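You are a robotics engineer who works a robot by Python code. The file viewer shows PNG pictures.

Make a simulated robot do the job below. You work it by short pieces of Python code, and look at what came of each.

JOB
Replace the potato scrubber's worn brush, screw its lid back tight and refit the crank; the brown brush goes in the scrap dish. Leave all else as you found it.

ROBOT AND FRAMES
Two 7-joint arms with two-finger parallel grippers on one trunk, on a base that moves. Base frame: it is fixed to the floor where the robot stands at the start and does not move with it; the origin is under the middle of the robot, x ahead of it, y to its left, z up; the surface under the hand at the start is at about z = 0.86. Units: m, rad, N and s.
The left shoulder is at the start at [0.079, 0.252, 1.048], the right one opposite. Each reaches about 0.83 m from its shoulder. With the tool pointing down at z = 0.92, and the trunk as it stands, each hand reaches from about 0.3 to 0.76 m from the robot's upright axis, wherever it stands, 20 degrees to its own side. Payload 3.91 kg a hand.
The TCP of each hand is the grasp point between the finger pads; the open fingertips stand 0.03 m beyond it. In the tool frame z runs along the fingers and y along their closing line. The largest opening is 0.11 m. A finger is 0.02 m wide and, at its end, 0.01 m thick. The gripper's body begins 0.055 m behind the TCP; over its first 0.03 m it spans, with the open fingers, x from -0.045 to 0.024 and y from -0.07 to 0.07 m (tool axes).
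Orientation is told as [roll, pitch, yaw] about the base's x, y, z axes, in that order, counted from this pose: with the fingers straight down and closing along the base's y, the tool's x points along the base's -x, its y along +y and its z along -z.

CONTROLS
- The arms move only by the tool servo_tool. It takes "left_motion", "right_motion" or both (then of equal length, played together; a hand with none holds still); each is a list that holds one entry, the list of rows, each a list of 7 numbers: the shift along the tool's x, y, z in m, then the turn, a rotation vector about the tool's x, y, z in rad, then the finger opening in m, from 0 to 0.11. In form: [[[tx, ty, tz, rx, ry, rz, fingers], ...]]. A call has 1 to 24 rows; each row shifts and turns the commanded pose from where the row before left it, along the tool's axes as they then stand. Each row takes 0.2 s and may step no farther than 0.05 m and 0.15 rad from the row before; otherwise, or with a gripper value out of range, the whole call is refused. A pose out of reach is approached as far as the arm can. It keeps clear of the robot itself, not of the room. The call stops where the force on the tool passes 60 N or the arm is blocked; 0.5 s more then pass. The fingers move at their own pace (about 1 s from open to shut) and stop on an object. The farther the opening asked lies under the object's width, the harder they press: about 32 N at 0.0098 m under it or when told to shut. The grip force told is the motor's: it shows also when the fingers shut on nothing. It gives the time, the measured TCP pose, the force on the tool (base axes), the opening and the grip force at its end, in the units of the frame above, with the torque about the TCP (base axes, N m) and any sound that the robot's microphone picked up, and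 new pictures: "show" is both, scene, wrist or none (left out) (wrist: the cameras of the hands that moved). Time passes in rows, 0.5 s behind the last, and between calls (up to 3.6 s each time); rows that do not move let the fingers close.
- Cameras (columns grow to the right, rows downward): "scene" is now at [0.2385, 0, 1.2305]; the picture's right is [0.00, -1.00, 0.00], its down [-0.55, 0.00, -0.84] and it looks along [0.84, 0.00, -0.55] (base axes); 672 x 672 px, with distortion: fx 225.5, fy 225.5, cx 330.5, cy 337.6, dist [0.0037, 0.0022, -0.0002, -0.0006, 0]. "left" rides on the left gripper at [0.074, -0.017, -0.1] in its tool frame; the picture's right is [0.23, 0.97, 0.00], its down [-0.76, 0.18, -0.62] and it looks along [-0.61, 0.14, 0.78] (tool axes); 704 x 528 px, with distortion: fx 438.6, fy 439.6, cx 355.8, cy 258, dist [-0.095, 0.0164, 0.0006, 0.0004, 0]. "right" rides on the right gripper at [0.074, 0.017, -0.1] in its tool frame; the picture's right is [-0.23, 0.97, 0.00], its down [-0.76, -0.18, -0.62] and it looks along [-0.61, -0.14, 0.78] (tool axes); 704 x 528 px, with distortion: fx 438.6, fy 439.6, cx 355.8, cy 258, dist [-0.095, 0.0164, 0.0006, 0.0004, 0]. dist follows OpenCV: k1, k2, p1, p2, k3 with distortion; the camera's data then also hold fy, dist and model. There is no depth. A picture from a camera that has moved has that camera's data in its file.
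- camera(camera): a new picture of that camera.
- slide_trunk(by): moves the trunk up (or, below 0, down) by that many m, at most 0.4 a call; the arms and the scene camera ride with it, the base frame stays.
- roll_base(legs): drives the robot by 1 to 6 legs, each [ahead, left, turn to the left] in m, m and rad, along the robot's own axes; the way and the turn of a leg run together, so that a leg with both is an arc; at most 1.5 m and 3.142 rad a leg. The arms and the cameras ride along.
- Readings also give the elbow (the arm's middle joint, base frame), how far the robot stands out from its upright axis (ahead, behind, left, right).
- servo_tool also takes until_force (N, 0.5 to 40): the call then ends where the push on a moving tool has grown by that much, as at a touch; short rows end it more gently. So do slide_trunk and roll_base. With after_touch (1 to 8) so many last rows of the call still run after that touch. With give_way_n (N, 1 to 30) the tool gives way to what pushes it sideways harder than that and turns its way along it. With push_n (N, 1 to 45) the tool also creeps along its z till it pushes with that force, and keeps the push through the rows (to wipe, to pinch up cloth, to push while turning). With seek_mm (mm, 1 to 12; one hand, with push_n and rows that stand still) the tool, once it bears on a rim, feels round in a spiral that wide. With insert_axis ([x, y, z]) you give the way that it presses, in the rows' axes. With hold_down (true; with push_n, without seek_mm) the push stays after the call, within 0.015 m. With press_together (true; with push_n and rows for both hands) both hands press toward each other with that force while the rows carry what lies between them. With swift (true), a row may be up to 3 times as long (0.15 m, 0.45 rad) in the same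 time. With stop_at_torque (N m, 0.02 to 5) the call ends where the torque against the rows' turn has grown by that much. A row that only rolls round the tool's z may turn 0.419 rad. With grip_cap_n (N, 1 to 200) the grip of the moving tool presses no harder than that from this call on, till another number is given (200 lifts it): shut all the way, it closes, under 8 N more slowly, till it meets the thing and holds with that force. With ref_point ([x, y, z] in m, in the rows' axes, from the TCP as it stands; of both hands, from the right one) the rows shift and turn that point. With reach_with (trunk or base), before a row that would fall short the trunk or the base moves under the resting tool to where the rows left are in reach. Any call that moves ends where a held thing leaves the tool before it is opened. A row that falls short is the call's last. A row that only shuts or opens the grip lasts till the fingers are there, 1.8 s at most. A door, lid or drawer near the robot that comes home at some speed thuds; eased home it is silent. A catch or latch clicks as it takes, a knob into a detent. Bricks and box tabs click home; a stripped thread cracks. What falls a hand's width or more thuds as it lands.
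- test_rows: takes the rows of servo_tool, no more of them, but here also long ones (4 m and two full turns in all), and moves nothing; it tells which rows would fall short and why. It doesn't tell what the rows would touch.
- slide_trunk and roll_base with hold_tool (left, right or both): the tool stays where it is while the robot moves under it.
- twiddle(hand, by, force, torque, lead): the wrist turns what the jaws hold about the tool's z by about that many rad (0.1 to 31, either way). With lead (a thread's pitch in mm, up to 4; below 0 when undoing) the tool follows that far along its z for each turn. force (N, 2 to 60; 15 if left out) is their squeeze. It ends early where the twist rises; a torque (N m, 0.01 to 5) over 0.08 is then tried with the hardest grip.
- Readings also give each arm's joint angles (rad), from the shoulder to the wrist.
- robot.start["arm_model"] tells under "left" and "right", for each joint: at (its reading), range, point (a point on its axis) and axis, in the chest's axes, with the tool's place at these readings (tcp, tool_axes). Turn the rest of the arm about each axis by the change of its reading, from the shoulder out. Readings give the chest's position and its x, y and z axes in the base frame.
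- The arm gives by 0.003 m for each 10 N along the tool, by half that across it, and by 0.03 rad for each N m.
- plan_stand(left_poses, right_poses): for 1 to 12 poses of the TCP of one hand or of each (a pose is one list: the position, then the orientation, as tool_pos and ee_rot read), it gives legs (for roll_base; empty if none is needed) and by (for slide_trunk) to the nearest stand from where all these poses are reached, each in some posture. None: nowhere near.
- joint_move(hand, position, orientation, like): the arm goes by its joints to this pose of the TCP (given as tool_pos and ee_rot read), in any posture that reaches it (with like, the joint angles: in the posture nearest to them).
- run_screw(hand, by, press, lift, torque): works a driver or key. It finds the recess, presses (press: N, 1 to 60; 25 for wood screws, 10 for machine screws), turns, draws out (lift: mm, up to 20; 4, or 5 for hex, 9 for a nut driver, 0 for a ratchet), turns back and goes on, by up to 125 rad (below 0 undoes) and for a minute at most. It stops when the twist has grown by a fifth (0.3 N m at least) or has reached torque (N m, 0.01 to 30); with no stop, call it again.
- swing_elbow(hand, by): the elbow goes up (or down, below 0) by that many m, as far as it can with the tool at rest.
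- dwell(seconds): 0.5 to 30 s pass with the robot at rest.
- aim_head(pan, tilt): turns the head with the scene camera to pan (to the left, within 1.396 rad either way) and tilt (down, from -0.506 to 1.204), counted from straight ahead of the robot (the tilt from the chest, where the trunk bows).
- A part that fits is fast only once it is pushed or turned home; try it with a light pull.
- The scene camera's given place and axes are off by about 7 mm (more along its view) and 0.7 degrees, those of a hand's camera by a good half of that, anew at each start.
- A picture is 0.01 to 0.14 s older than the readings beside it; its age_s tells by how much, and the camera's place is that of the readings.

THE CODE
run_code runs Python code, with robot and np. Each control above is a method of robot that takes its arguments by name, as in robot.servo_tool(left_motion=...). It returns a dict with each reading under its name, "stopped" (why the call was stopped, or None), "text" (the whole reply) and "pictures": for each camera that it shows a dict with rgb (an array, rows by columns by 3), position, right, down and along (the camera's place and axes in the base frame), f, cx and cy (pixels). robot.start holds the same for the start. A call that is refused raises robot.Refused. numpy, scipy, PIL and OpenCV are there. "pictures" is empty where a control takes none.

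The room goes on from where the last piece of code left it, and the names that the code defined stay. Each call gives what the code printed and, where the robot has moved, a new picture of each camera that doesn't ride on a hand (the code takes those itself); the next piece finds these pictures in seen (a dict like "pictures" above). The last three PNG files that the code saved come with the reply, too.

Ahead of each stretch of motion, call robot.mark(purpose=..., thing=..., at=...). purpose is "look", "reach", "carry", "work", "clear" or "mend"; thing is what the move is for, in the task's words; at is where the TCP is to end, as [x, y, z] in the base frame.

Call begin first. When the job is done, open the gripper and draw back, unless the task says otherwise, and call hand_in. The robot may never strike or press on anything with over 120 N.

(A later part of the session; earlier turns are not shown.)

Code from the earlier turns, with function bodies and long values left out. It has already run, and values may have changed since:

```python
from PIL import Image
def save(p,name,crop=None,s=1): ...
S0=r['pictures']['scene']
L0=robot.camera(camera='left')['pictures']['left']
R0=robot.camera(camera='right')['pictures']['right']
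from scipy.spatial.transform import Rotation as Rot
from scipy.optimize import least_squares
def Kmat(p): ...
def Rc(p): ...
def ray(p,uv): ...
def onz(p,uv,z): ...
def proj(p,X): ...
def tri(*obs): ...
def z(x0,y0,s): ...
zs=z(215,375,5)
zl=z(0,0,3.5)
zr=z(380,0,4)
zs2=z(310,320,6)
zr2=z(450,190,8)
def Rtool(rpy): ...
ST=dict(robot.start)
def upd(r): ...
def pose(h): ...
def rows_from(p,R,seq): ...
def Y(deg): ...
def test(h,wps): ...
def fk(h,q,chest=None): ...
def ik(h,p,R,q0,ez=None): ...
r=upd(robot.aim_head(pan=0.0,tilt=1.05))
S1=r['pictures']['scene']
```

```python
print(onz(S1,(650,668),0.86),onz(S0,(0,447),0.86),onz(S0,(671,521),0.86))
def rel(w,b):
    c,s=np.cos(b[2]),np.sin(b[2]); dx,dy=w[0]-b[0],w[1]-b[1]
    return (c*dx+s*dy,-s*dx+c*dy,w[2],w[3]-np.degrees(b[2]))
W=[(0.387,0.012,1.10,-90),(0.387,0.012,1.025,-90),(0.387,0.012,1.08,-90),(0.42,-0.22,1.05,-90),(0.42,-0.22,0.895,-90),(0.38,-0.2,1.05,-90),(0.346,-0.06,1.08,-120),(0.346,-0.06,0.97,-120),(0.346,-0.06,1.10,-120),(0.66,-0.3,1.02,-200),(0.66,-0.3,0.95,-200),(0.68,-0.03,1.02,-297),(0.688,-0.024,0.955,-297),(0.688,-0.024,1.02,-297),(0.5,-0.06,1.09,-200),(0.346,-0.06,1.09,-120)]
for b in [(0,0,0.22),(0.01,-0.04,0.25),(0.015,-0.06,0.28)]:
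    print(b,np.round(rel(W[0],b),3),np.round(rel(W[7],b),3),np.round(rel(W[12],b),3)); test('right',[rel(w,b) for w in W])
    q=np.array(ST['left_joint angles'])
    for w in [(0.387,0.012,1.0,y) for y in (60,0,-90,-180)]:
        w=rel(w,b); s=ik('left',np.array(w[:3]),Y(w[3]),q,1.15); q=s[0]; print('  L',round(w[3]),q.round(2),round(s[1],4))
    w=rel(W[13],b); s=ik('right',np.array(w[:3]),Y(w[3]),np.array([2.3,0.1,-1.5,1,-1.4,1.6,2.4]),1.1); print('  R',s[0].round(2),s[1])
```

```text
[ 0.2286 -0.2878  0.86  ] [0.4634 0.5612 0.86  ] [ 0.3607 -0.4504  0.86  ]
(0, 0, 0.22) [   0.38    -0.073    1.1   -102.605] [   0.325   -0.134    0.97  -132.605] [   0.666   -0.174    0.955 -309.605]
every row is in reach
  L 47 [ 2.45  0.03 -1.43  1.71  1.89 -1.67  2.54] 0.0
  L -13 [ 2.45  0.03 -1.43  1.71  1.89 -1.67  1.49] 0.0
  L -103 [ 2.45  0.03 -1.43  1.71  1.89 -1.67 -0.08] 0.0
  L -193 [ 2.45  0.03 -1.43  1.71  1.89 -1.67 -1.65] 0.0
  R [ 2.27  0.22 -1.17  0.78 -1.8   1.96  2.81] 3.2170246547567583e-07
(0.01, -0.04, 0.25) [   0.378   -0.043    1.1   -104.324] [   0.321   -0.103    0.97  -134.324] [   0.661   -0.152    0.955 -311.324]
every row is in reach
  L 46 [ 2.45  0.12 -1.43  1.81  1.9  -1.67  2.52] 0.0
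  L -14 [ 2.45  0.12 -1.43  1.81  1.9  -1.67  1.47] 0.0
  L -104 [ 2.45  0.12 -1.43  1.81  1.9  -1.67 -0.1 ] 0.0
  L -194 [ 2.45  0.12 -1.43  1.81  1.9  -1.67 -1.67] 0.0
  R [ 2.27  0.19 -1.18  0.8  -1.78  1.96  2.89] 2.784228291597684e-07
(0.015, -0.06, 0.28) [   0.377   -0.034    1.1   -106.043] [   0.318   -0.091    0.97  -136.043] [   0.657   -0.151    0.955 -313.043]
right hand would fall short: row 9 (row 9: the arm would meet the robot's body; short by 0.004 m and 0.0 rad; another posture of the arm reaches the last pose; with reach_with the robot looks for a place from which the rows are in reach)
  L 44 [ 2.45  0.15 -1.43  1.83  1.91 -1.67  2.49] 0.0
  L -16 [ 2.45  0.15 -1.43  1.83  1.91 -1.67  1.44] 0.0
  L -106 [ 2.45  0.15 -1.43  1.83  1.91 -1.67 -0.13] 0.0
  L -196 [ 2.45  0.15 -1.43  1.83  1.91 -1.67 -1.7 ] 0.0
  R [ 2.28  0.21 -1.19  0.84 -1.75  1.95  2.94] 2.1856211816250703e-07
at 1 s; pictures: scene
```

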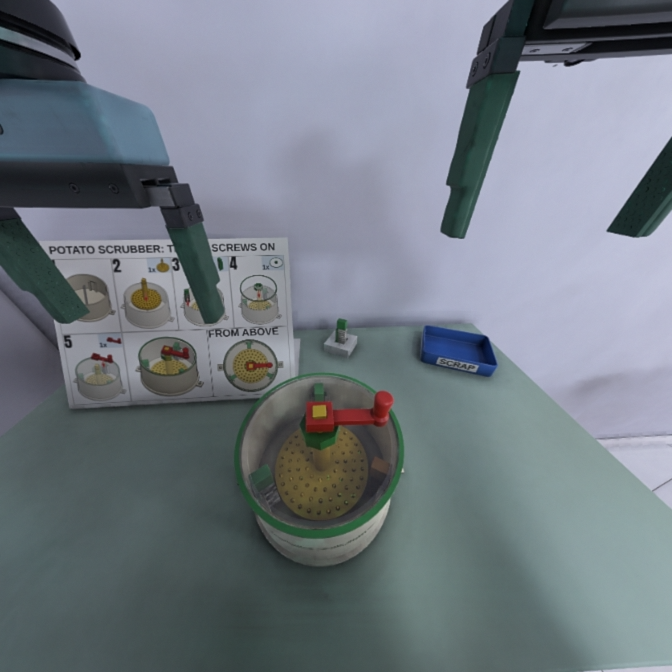

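```python
c=[onz(R0,zr2(*u),0.882) for u in [(330,263),(660,320),(178,594)]]
print(c,np.degrees(np.arctan2(*(c[1]-c[0])[[1,0]])),np.degrees(np.arctan2(*(c[2]-c[0])[[1,0]])))
robot.mark(purpose='reach',thing='stand from which the scrubber and the new brush are in reach',at=[0.43,-0.073,1.216])
r=upd(robot.roll_base(legs=[[0.0,-0.02,0.22]])); print(r['text'])
def cam(n): return robot.camera(camera=n)['pictures'][n]
S2=cam('scene');L2=cam('left');R2=cam('right')
save(L2,'l.png');save(R2,'r.png')
```

```text
[array([ 0.6542, -0.0349,  0.882 ]), array([0.6762, 0.0146, 0.882 ]), array([ 0.7134, -0.0618,  0.882 ])] 66.05102869390454 -24.436112386115713
time: 2.4
left_tool_pos: [0.3583, 0.2256, 1.1518]
left_ee_rot: [-0.002, 0.001, 0.217]
left_contact_force: [0.5, -0.1, -0.3]
left_torque: [-0.01, -0.02, 0.01]
left_gripper_width: 0.1101
left_grasp_force: 0.1
left_joint angles: [2.656, 0.627, -1.269, 1.805, 2.168, -2.011, 1.381]
left_elbow: [0.2284, 0.465, 1.1947]
right_tool_pos: [0.4312, -0.0726, 1.2157]
right_ee_rot: [-0.001, 0.001, 0.215]
right_contact_force: [0.8, -0.4, -0.6]
right_torque: [0.0, -0.05, 0.02]
right_gripper_width: 0.1098
right_grasp_force: 0.0
right_joint angles: [2.902, 0.524, -1.461, 1.56, -0.862, 2.011, -1.899]
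right_elbow: [0.3742, -0.3382, 1.2571]
trunk travel left (down, up): [-0.31, 0.205]
robot x, y, heading: [-0.0004, -0.0192, 0.217]
stands out: [0.454, 0.314, 0.496, 0.462]
chest position: [0.0633, -0.0067, 1.0586]
chest axes: [[0.8179, 0.1806, -0.5463], [-0.2156, 0.9765, 0.0], [0.5335, 0.1177, 0.8376]]
head pan, tilt: [0.0, 0.641]
at 2 s; pictures: scene, l.png, r.png
```

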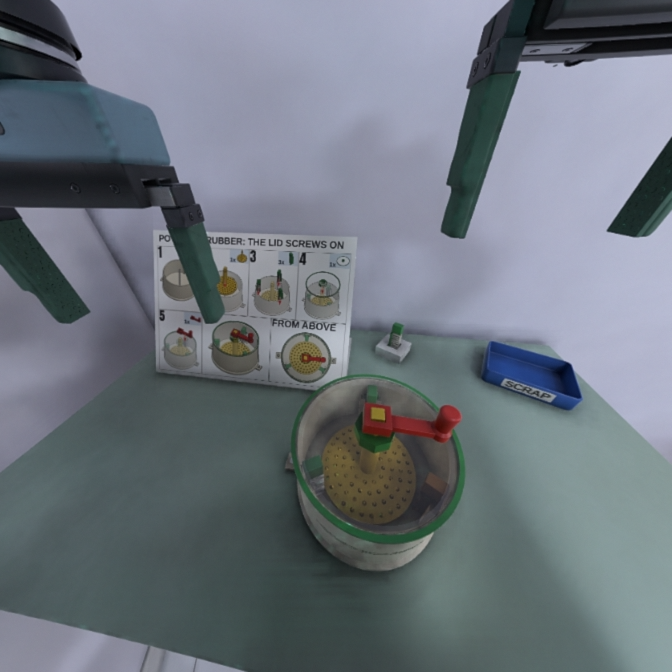

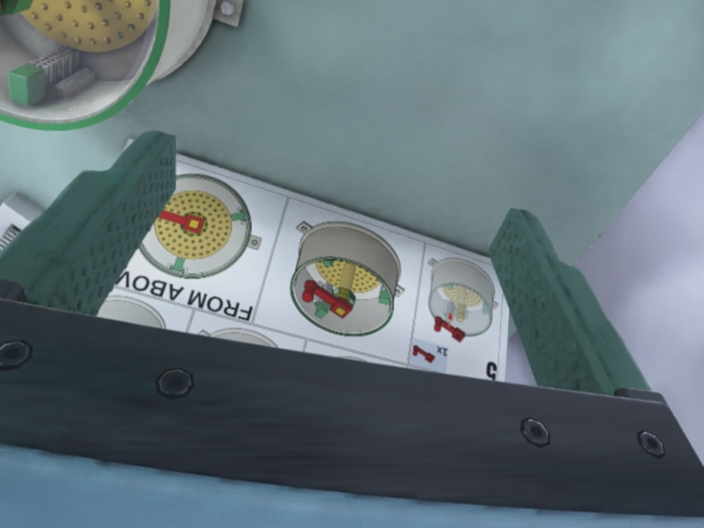

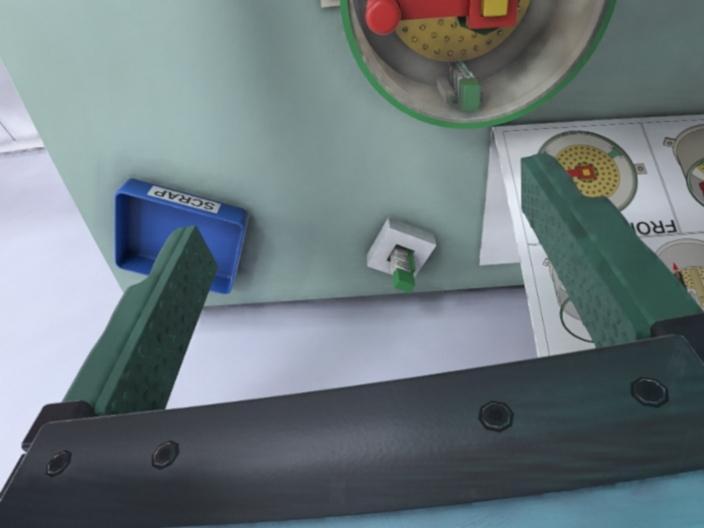

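```python
from scipy.interpolate import PchipInterpolator
YAW={'left':np.degrees(ST['left_ee_rot'][2]),'right':np.degrees(ST['right_ee_rot'][2])}
G={'left':0.11,'right':0.11}
def curyaw(h):
    y=np.degrees(ST[h+'_ee_rot'][2]); return y+360*round((YAW[h]-y)/360)
def plan(h,wps,g=None,step=0.035,astep=0.14,n=None,blend=0.03,gfrac=(0,1),rp=(0,0)):
    """wps: (x,y,z,yawdeg) list; corners are rounded"""
    p,R=pose(h); rp0=np.array(ST[h+'_ee_rot'][:2])
    P=np.array([[*p,curyaw(h)]]+[list(w) for w in wps],float)
    def d(a,b): return max(np.linalg.norm((b-a)[:3])/step,abs(np.radians(b[3]-a[3]))/astep,1e-6)
    pts=[P[0]]
    for i in range(1,len(P)-1):
        a,b,c=P[i-1],P[i],P[i+1]
        fa=min(0.45,blend/max(np.linalg.norm((b-a)[:3]),1e-6)); fc=min(0.45,blend/max(np.linalg.norm((c-b)[:3]),1e-6))
        s,e=b+(a-b)*fa,b+(c-b)*fc
        for t in np.linspace(0,1,12): pts.append((1-t)**2*s+2*t*(1-t)*b+t*t*e)
    pts.append(P[-1]); pts=np.array(pts)
    s=np.r_[0,np.cumsum([d(pts[i],pts[i+1]) for i in range(len(pts)-1)])]
    N=n or max(2,int(np.ceil(s[-1]+1.0)))
    w=np.ones(N); 
    if N>2: w[0]=0.55; w[-1]=0.45
    u=np.cumsum(w)/w.sum()
    g0=G[h]; g1=g0 if g is None else g
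    seq=[]
    for k in u:
        q=np.array([np.interp(k*s[-1],s,pts[:,j]) for j in range(4)])
        gg=g1 if k>=gfrac[0] else g0
        r_=rp0*(1-k)+np.array(rp)*k
        seq.append((q[:3],Rtool([r_[0],r_[1],np.radians(q[3])]),gg))
    return rows_from(p,R,seq),P[-1][3],g1
def show(h):
    print(h,'t',ST['time'],'pos',ST[h+'_tool_pos'],'rp',ST[h+'_ee_rot'][:2],'yaw %.1f'%curyaw(h),'F',ST[h+'_contact_force'],'T',ST[h+'_torque'],'w',ST[h+'_gripper_width'],'gf',ST[h+'_grasp_force'],'q',ST[h+'_joint angles'],'stopped',ST.get('stopped'))
KNOWN=set(robot.start.keys())
def extra(r):
    for l in r['text'].split('\n'):
        if l.split(':')[0] not in KNOWN: print('   >',l)
def go(h,wps,g=None,check=True,kw={},**k):
    rows,y,g1=plan(h,wps,g,**k)
    if check and len(rows)<=24:
        t=robot.test_rows(**{h+'_motion':[rows]})['text']
        if 'every row' not in t: print('NOT MOVED',t); return None
    for i in range(0,len(rows),24):
        r=upd(robot.servo_tool(**{h+'_motion':[rows[i:i+24]]},**kw)); extra(r)
        if r['stopped']: break
    YAW[h]=y; G[h]=g1; show(h); return r
def raw(h,rows,**kw):
    r=upd(robot.servo_tool(**{h+'_motion':[[list(map(float,x)) for x in rows]]},**kw)); G[h]=rows[-1][6]
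    YAW[h]-=np.degrees(sum(x[5] for x in rows)) if not r['stopped'] else np.degrees(sum(x[5] for x in rows))/2
    YAW[h]=curyaw(h); extra(r); show(h); return r
def hcam(h):
    p=cam(h); p['tp'],p['tR']=pose(h); p['hand']=h; p['w']=ST[h+'_gripper_width']; return p
robot.mark(purpose='reach',thing='crank',at=[0.389,0.012,1.025])
go('right',[(0.389,0.012,1.075,-90)],g=0.055)
R3=hcam('right'); S3=cam('scene'); save(R3,'r.png',s=2)
```

```text
> right joints allow a turn about the tool's z of: [2.967, -3.316]
right t 5.7 pos [0.3861, 0.0125, 1.0765] rp [-0.001, 0.005] yaw -89.9 F [-0.3, 0.0, 0.6] T [0.0, 0.01, 0.0] w 0.0553 gf 0.1 q [2.73, 0.408, -1.52, 1.892, -0.976, 1.653, 0.169] stopped None
at 6 s; pictures: scene, r.png
```

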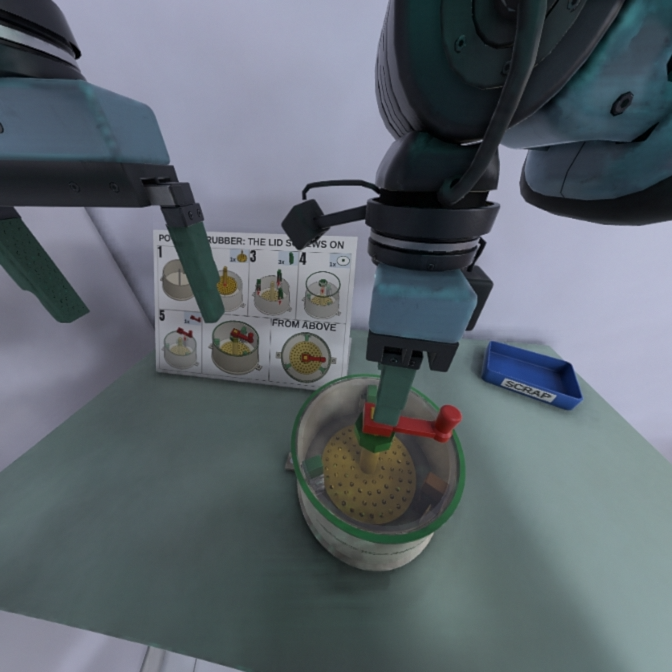

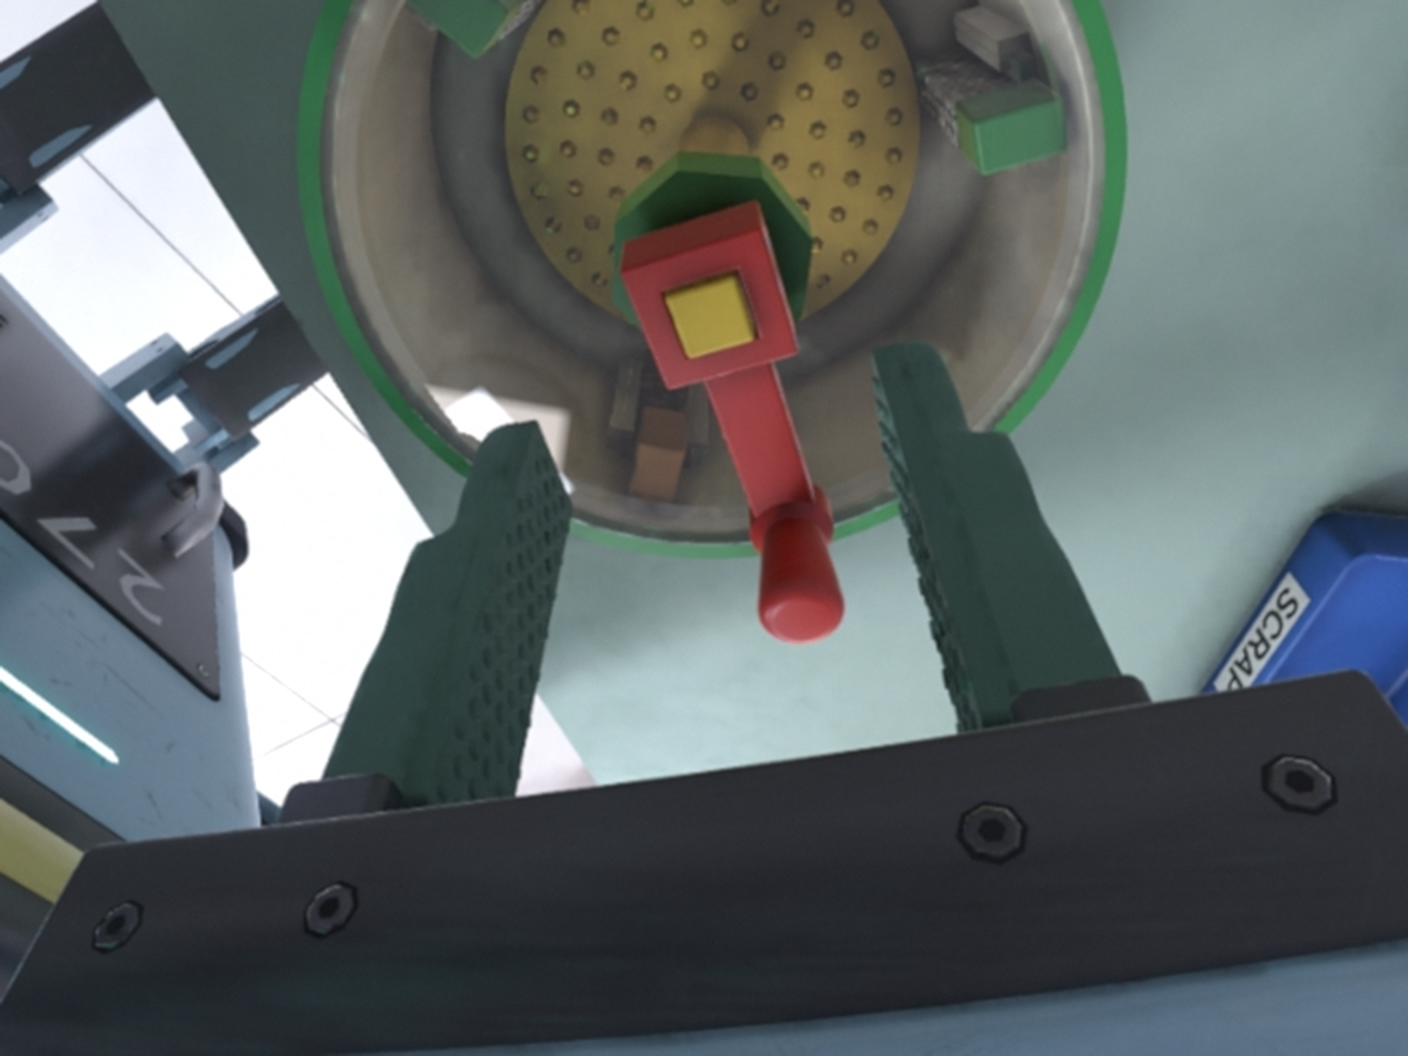

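```python
from PIL import ImageDraw
def zoom(p,name,box,s,gain=1.0,gamma=1.0,pts=None,lines=None):
    a=np.asarray(p['rgb']).astype(float)/255
    a=np.clip(a*gain,0,1)**gamma
    im=Image.fromarray((a*255).astype(np.uint8)).crop(box); im=im.resize((int(im.width*s),int(im.height*s)),Image.BICUBIC)
    d=ImageDraw.Draw(im)
    f=lambda u:((u[0]-box[0]+.5)*s-.5,(u[1]-box[1]+.5)*s-.5)
    if pts is not None:
        for u in pts:
            x,y=f(u); d.line([x-5,y,x+5,y],fill=(0,255,255)); d.line([x,y-5,x,y+5],fill=(0,255,255))
    if lines is not None:
        for L in lines: d.line([f(u) for u in L],fill=(255,0,255))
    im.save(name)
def avg(n,k=6):
    ps=[(hcam(n) if n!='scene' else cam(n)) for _ in range(k)]
    p=ps[-1]; p['rgb']=np.mean([q['rgb'].astype(float) for q in ps],0); return p
R3=avg('right');S3=avg('scene')
zoom(R3,'a.png',(220,60,520,330),4)
zoom(S2,'b.png',(345,390,475,505),9)
zoom(R2,'c.png',(350,0,540,125),7)
```

```text
at 6 s; pictures: a.png, b.png, c.png
```

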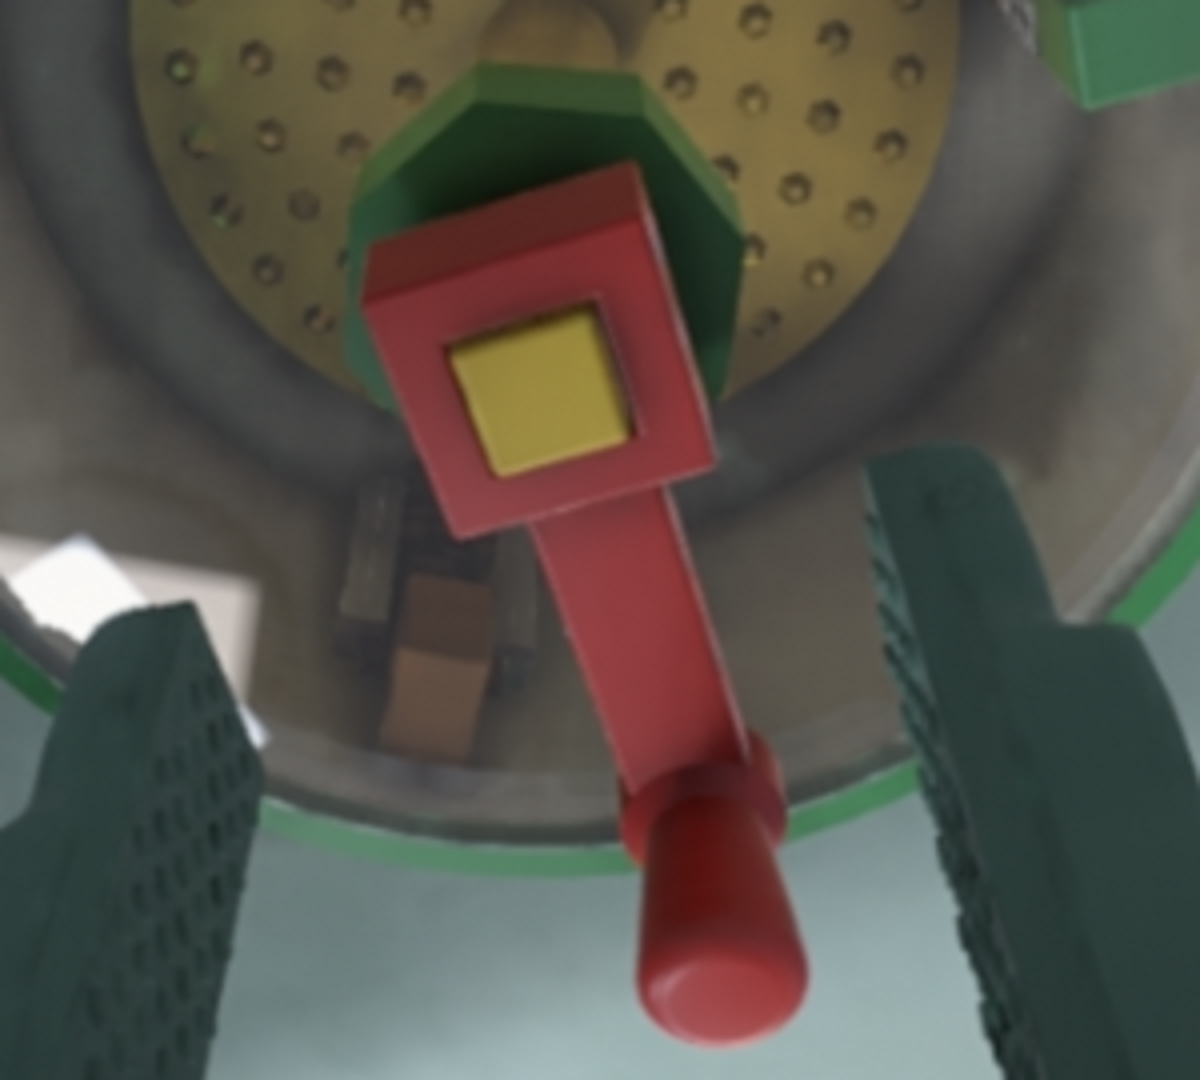

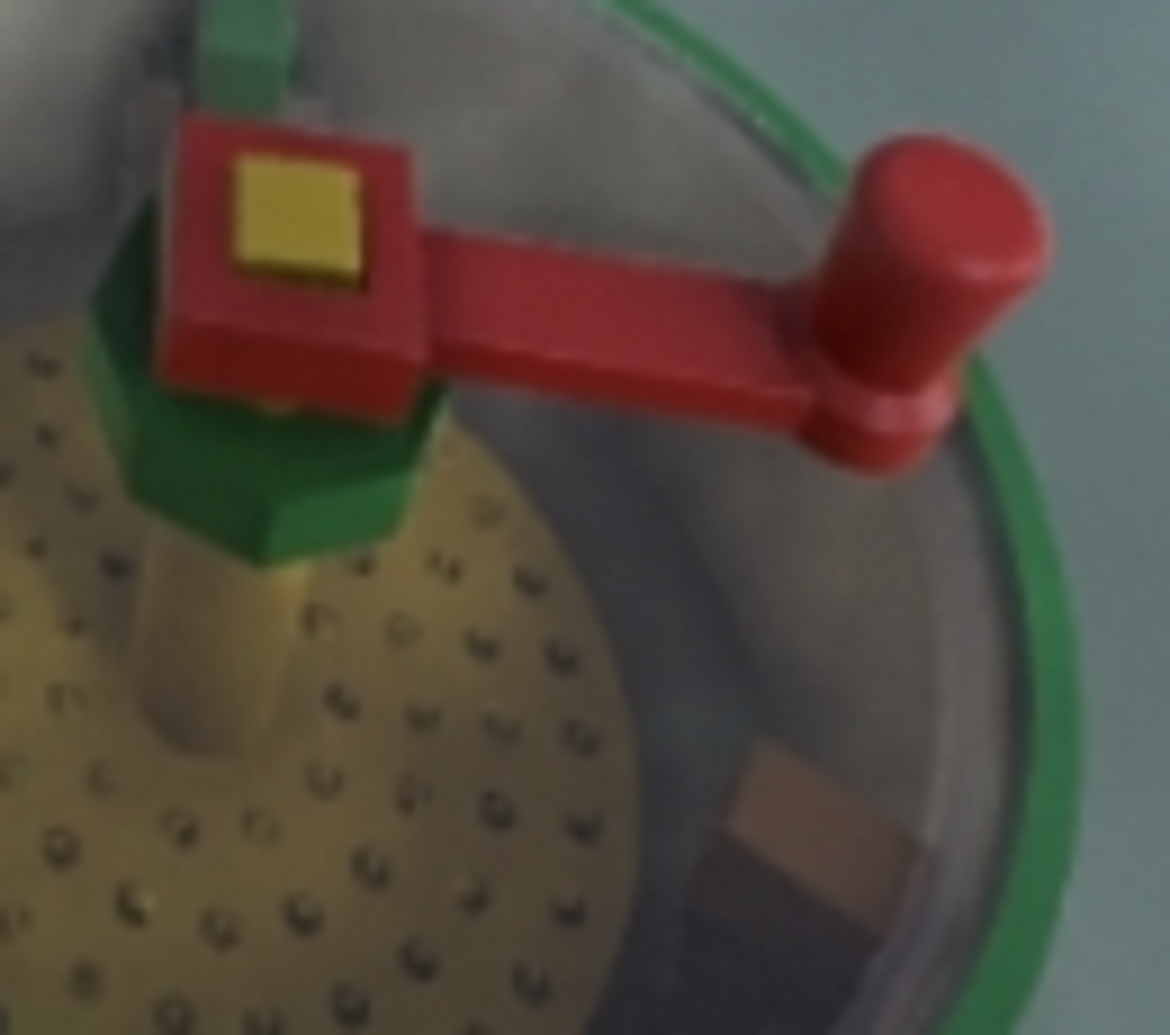

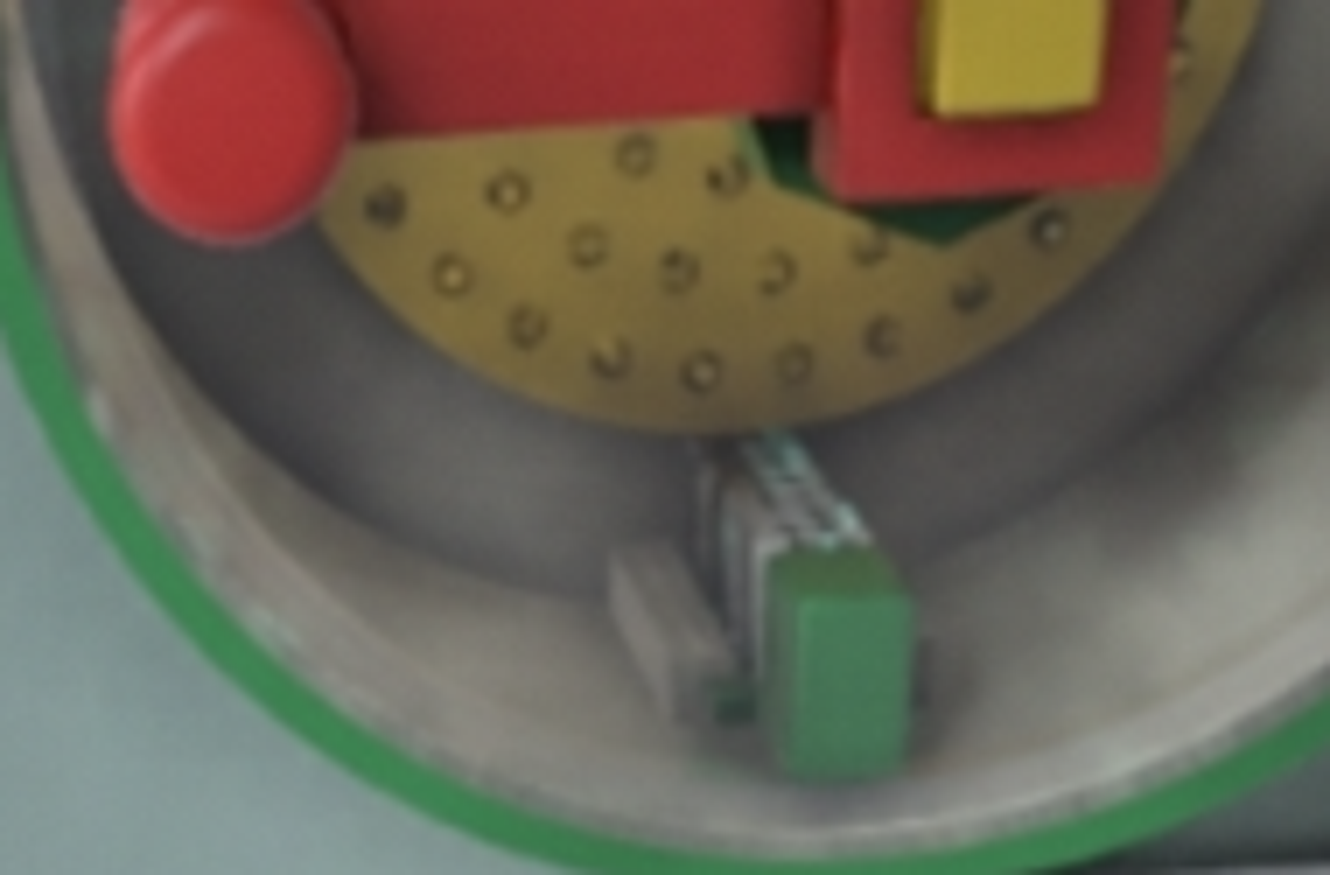

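```python
V={'S0':(S0,'scene',0),'L0':(L0,'left',0),'R0':(R0,'right',0),'S2':(S2,'scene',1),'L2':(L2,'left',1),'R2':(R2,'right',1),'R3':(R3,'right',1)}
OBS=[]
def ob(v,zf,**k):
    for n,u in k.items(): OBS.append((v,n,np.array(zf(*u))))
za=z(220,60,4); zb=z(345,390,9); zc=z(350,0,7); z2=z(0,0,2); z1=z(0,0,1)
ob('R3',za,hNL=(362,301),hFL=(645,217),hFR=(718,466),hNR=(457,540),bNL=(371,243),bFL=(636,162),sNL=(449,351),sFL=(590,309),sFR=(631,438),sNR=(497,478),kt=(722,995),oF=(745,238),oFR=(722,395),wIN=(398,648),wIF=(488,659),wOF=(468,762),wON=(381,749))
ob('R3',z2,gIL=(970,118),gOL=(1061,96),gOR=(1064,150),gIR=(984,174))
ob('S2',zb,hFL=(184,112),hFR=(411,148),hNR=(425,358),hNL=(167,318),bNL=(160,385),sFL=(238,153),sFR=(358,170),sNR=(360,276),sNL=(234,257),kt=(952,205),wIF=(765,737),wOF=(925,843),wON=(884,940),wIN=(722,827))
ob('R2',zc,hFR=(838,203),hFL=(1164,185),sFR=(934,116),sFL=(1102,106),kt=(232,125),oF=(943,245),oFR=(772,183),gIR=(797,594),gIL=(915,592),gOL=(905,778),gOR=(790,780))
ob('S0',zs,hFL=(456,231),hFR=(585,229),sFL=(486,251),sFR=(553,249),kt=(850,213),wIF=(807,520),wOF=(889,563),wON=(866,614),wIN=(785,571))
ob('L0',zl,hFL=(372,141),hFR=(192,119),bFL=(421,121),sFL=(312,84),sFR=(219,76),gIR=(431,353),gIL=(492,359),gOL=(502,463),gOR=(444,455),oF=(360,157))
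ob('R0',zr,hFR=(772,68),kt=(447,92))
ob('S0',zs2,dNRb=(228,322),dNRt=(230,280),dNLt=(84,236),nt=(193,94),tc=(965,112))
ob('R0',zr2,dNRb=(292,183),dNRt=(330,263),nt=(543,708),dFRt=(178,594))
ob('R0',z1,tc=(248,342))
ob('L0',zl,dNLt=(603,937))
ob('R2',z1,nt=(404,284),dFRt=(367,265))
ob('S2',z1,nt=(399,324.5))
def corr(p,c,b=None):
    q=dict(p); R=Rc(p); o=np.array(p['position'])+R@c[:3]; R=R@Rot.from_rotvec(c[3:6]).as_matrix()
    if b is not None:
        B=Rot.from_rotvec([0,0,b[2]]).as_matrix(); o=B@o+[b[0],b[1],0]; R=B@R
    q['position']=o;q['right'],q['down'],q['along']=R.T; return q
# tool-frame cameras
def toolcam(p,tp,tR):
    q=dict(p); q['position']=tR.T@(np.array(p['position'])-tp); q['right'],q['down'],q['along']=(tR.T@Rc(p)).T; return q
TR=toolcam(R3,R3['tp'],R3['tR']); TL=toolcam(L0,np.array(robot.start['left_tool_pos']),Rtool(robot.start['left_ee_rot']))
print(TR['position'],TL['position'])
FO=[('right',(1,-1),0.0553,za(192,602)),('right',(-1,-1),0.0553,za(263,772)),('right',(1,1),0.0553,za(865,460)),('right',(1,-1),0.1098,(196,225)),('right',(-1,-1),0.1098,(217,265)),('right',(1,1),0.1098,(521,158)),
    ('left',(1,-1),0.1101,zl(613,476)),('left',(-1,-1),0.1101,zl(615,660))]
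for h,s,w,u in FO: print(h,s,onz(TR if h=='right' else TL,u,0.03))
def BA(verbose=True,fw=1.0):
    names=sorted({n for v,n,u in OBS if sum(1 for a,b,c in OBS if b==n)>1})
    X0=np.array([tri(*[(V[v][0],u) for v,m,u in OBS if m==n])[0] for n in names])
    ci={'scene':0,'left':1,'right':2}
    def f(x,det=False):
        C=x[:18].reshape(3,6); b=x[18:21]; fx,fz=x[21:23]; X=x[23:].reshape(-1,3); e=[];D=[]
        for v,(p,c,st) in V.items():
            oo=[(n,u) for a,n,u in OBS if a==v and n in names]
            if not oo: continue
            q=corr(p,C[ci[c]],b if st==0 else None)
            r=proj(q,X[[names.index(n) for n,u in oo]])-np.array([u for n,u in oo]); e.append(r.ravel()/0.6); D+=[(v,n,rr) for (n,u),rr in zip(oo,r)]
        for h,s,w,u in FO:
            q=corr(TR if h=='right' else TL,C[ci[h]]); r=proj(q,[s[0]*fx,s[1]*w/2,fz])[0]-u; e.append(r/1.5*fw); D.append((h,s,r))
        sg=np.array([[.005,.005,.007,.009,.009,.009],[.003,.003,.004,.005,.005,.005],[.003,.003,.004,.005,.005,.005]])
        e+=[(C/sg).ravel(),b/np.array([.002,.002,.003]),[(fx-0.009)/0.002,(fz-0.03)/0.001]]
        return D if det else np.concatenate(e)
    s=least_squares(f,np.r_[np.zeros(21),0.009,0.03,X0.ravel()],loss='soft_l1',x_scale=0.001)
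    C=s.x[:18].reshape(3,6); P=dict(zip(names,s.x[23:].reshape(-1,3)))
    sd=np.sqrt(np.diag(np.linalg.inv(s.jac.T@s.jac)))
    if verbose:
        print(C,s.x[18:23]); print('sd',sd[:18].reshape(3,6))
        for i,n in enumerate(names): print(n,P[n],sd[23+3*i:26+3*i])
        print([(a,b,c.round(1)) for a,b,c in f(s.x,True) if np.abs(c).max()>1.3])
    return dict(zip(ci,C)),P
CC,PT=BA()
```

```text
[ 0.0737  0.0185 -0.1002] [ 0.0707 -0.0172 -0.1018]
right (1, -1) [ 0.0008 -0.0305  0.03  ]
right (-1, -1) [-0.0186 -0.0305  0.03  ]
right (1, 1) [0.0011 0.0286 0.03  ]
right (1, -1) [ 0.001  -0.0582  0.03  ]
right (-1, -1) [-0.0182 -0.0585  0.03  ]
right (1, 1) [0.001  0.0567 0.03  ]
left (1, -1) [ 0.0042 -0.0613  0.03  ]
left (-1, -1) [-0.0154 -0.0614  0.03  ]
[[-0.0007  0.001  -0.0034 -0.0024 -0.0117 -0.0009]
 [ 0.0048 -0.0032  0.0002  0.0024  0.0082  0.0002]
 [-0.0005 -0.0057 -0.0013  0.0097  0.0025  0.0007]] [ 0.0006 -0.0013  0.0005  0.0095  0.0297]
sd [[0.0015 0.0016 0.0015 0.005  0.0051 0.0043]
 [0.0008 0.001  0.0017 0.0038 0.0044 0.0037]
 [0.0008 0.0008 0.0012 0.0034 0.004  0.0029]]
bFL [0.4013 0.0317 0.9905] [0.0004 0.0006 0.0021]
bNL [0.3717 0.0295 0.9904] [0.0005 0.0005 0.0017]
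dFRt [ 0.6923 -0.0617  0.8901] [0.0083 0.0017 0.01  ]
dNLt [0.6659 0.0234 0.8841] [0.0053 0.0018 0.0061]
dNRb [ 0.6405 -0.0348  0.8619] [0.0046 0.0016 0.0064]
dNRt [ 0.6403 -0.0346  0.8843] [0.0044 0.0016 0.0059]
gIL [0.4545 0.0281 0.9535] [0.0005 0.0005 0.0024]
gIR [0.4564 0.0143 0.9531] [0.0006 0.0005 0.0023]
gOL [0.4758 0.0295 0.9553] [0.0006 0.0005 0.0023]
gOR [0.4769 0.0162 0.9536] [0.0006 0.0005 0.0023]
hFL [0.4013 0.0312 1.0061] [0.0003 0.0004 0.0016]
hFR [0.4037 0.0018 1.0039] [0.0003 0.0004 0.0015]
hNL [0.3718 0.0289 1.0053] [0.0005 0.0005 0.0017]
hNR [ 0.374  -0.0006  1.004 ] [0.0004 0.0006 0.0016]
kt [ 0.3928 -0.0559  1.0247] [0.0004 0.0005 0.0014]
nt [ 0.6766 -0.0213  0.9455] [0.0047 0.0014 0.0045]
oF [0.4113 0.0178 0.9826] [0.0003 0.0004 0.0018]
oFR [ 0.4056 -0.0002  0.983 ] [0.0004 0.0005 0.0018]
sFL [0.3943 0.0237 1.0082] [0.0004 0.0004 0.0015]
sFR [0.3956 0.0088 1.0073] [0.0003 0.0004 0.0015]
sNL [0.3795 0.0228 1.0082] [0.0004 0.0005 0.0017]
sNR [0.3807 0.0077 1.0078] [0.0004 0.0006 0.0016]
tc [ 0.7967 -0.4065  0.8594] [0.0125 0.0088 0.0119]
wIF [ 0.3639 -0.0496  0.9523] [0.0006 0.0008 0.0019]
wIN [ 0.3517 -0.0429  0.9549] [0.0006 0.0007 0.0018]
wOF [ 0.356  -0.0672  0.9525] [0.0006 0.0008 0.0019]
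wON [ 0.3439 -0.0599  0.9549] [0.0006 0.0008 0.0018]
[('L0', 'gIL', array([ 1.5, -0.2])), ('R2', 'kt', array([ 0.1, -2.3])), ('R2', 'gIR', array([-0.2,  2. ])), ('R2', 'nt', array([0.2, 1.5])), ('right', (1, 1), array([-6.4,  0.9])), ('right', (1, 1), array([-6.8,  0.7]))]
at 6 s; pictures: none, as the robot has not moved
```

```python
FO=[(h,s,w+0.0024,u) for h,s,w,u in FO]
for fw in (1,0.01):
    C,P=BA(False,fw); print(fw,C); print('shaft',np.mean([P[k] for k in('sFL','sFR','sNL','sNR')],0),'hub',np.mean([P[k] for k in('hFL','hFR','hNL','hNR')],0),P['bNL'],P['oF'],'brown',np.mean([P[k] for k in('wIF','wIN','wOF','wON')],0),P['nt'])
CC,PT=BA(False,1)
S3c=corr(S3,CC['scene'])
def fingerpts(h):
    p,R=pose(h); w=ST[h+'_gripper_width']/2
    return [p+R@np.array([sx*0.01,sy*(w+t),0.03]) for sx in(-1,1) for sy in(-1,1) for t in (0.001,0.01)]
zoom(S3,'a.png',(340,320,470,470),7,gamma=0.7,pts=proj(S3c,fingerpts('right')))
zoom(S3,'b.png',(20,240,260,340),5,gamma=0.7,pts=proj(S3c,fingerpts('left')))
```

```text
1 {'scene': array([-0.0009,  0.001 , -0.0046, -0.002 , -0.0122, -0.0014]), 'left': array([ 0.0031, -0.0036, -0.0011, -0.0008,  0.0149,  0.0047]), 'right': array([-0.0011, -0.0056, -0.0027,  0.0087,  0.0031,  0.0011])}
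shaft [0.3871 0.0159 1.0079] hub [0.3873 0.0155 1.0049] [0.3712 0.0297 0.9904] [0.4111 0.0179 0.9823] brown [ 0.3533 -0.055   0.9538] [ 0.6779 -0.0212  0.9451]
0.01 {'scene': array([-0.0012, -0.0016, -0.0033, -0.0011, -0.0093, -0.0018]), 'left': array([ 0.0044, -0.0005,  0.0002,  0.0041,  0.0033,  0.0014]), 'right': array([ 0.0013, -0.0053, -0.0033,  0.004 , -0.0019,  0.0017])}
shaft [0.3886 0.016  1.0112] hub [0.3888 0.0156 1.0082] [0.373  0.0296 0.9938] [0.4122 0.018  0.9862] brown [ 0.3549 -0.0542  0.958 ] [ 0.6779 -0.0215  0.9488]
at 6 s; pictures: a.png, b.png
```

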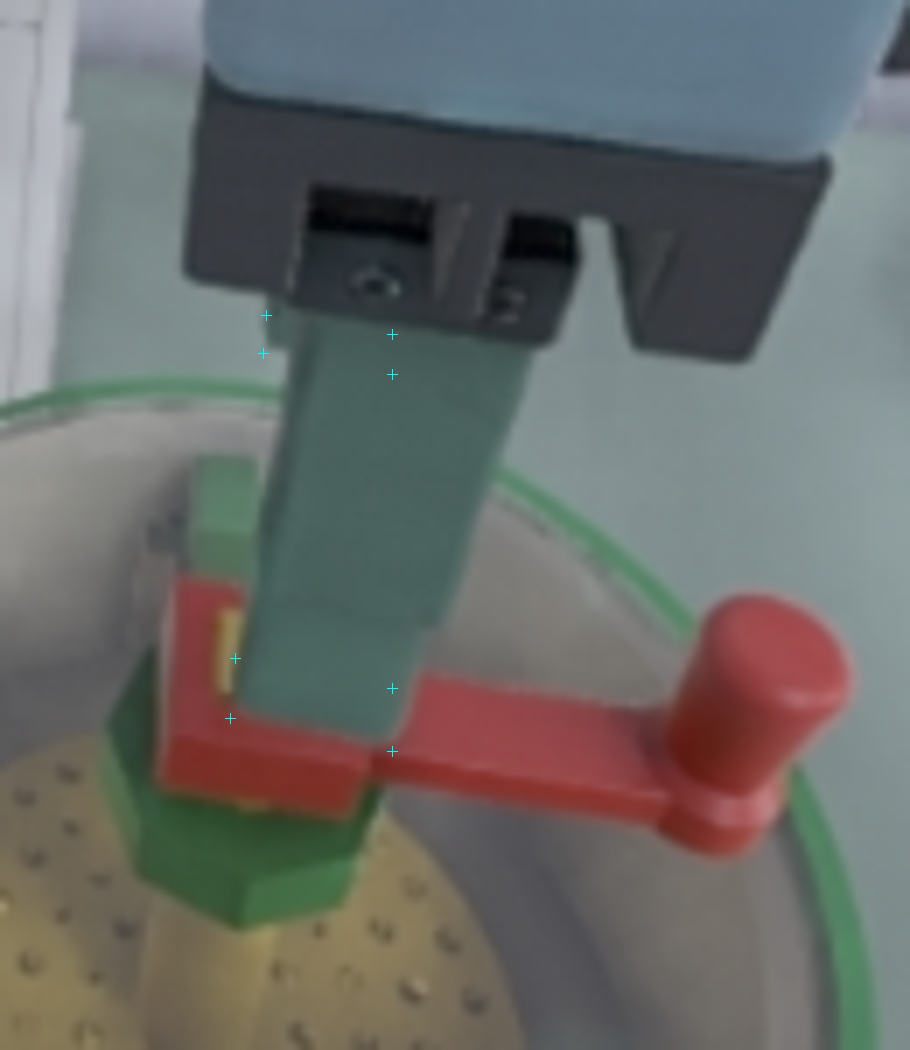

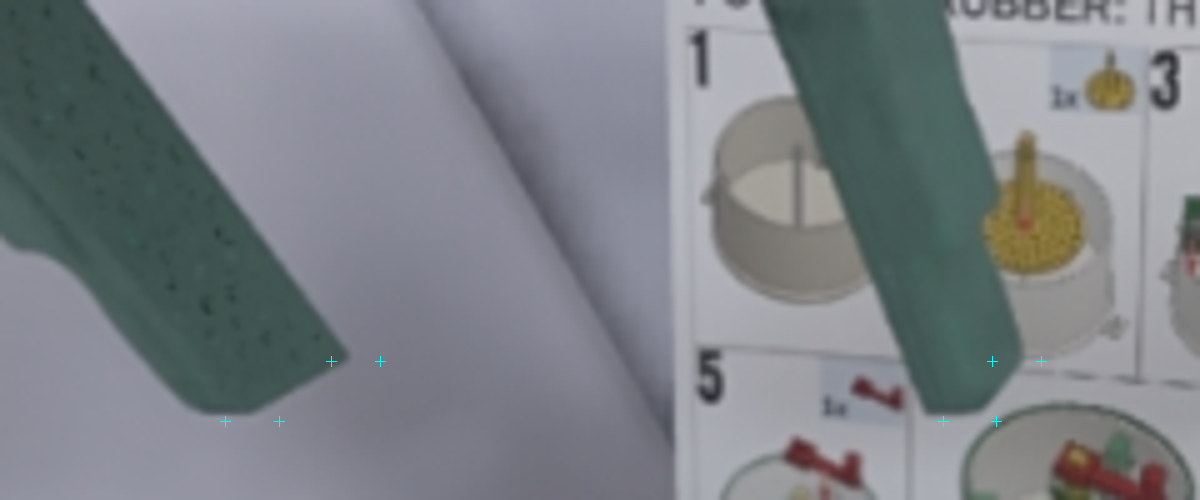

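```python
go('right',[(0.3873,0.0155,1.023,-85.6)],step=0.02)
R4=avg('right');S4=avg('scene')
zoom(R4,'a.png',(200,90,540,380),4)
zoom(S4,'b.png',(330,370,480,500),7,gamma=0.7)
```

```text
> right joints allow a turn about the tool's z of: [2.967, -3.316]
right t 6.9 pos [0.3894, 0.0135, 1.023] rp [0.001, -0.003] yaw -85.4 F [-0.1, -0.3, 1.0] T [0.0, 0.0, -0.01] w 0.0553 gf 0.1 q [2.635, 0.412, -1.562, 1.977, -1.08, 1.583, 0.14] stopped None
at 7 s; pictures: scene, a.png, b.png
```

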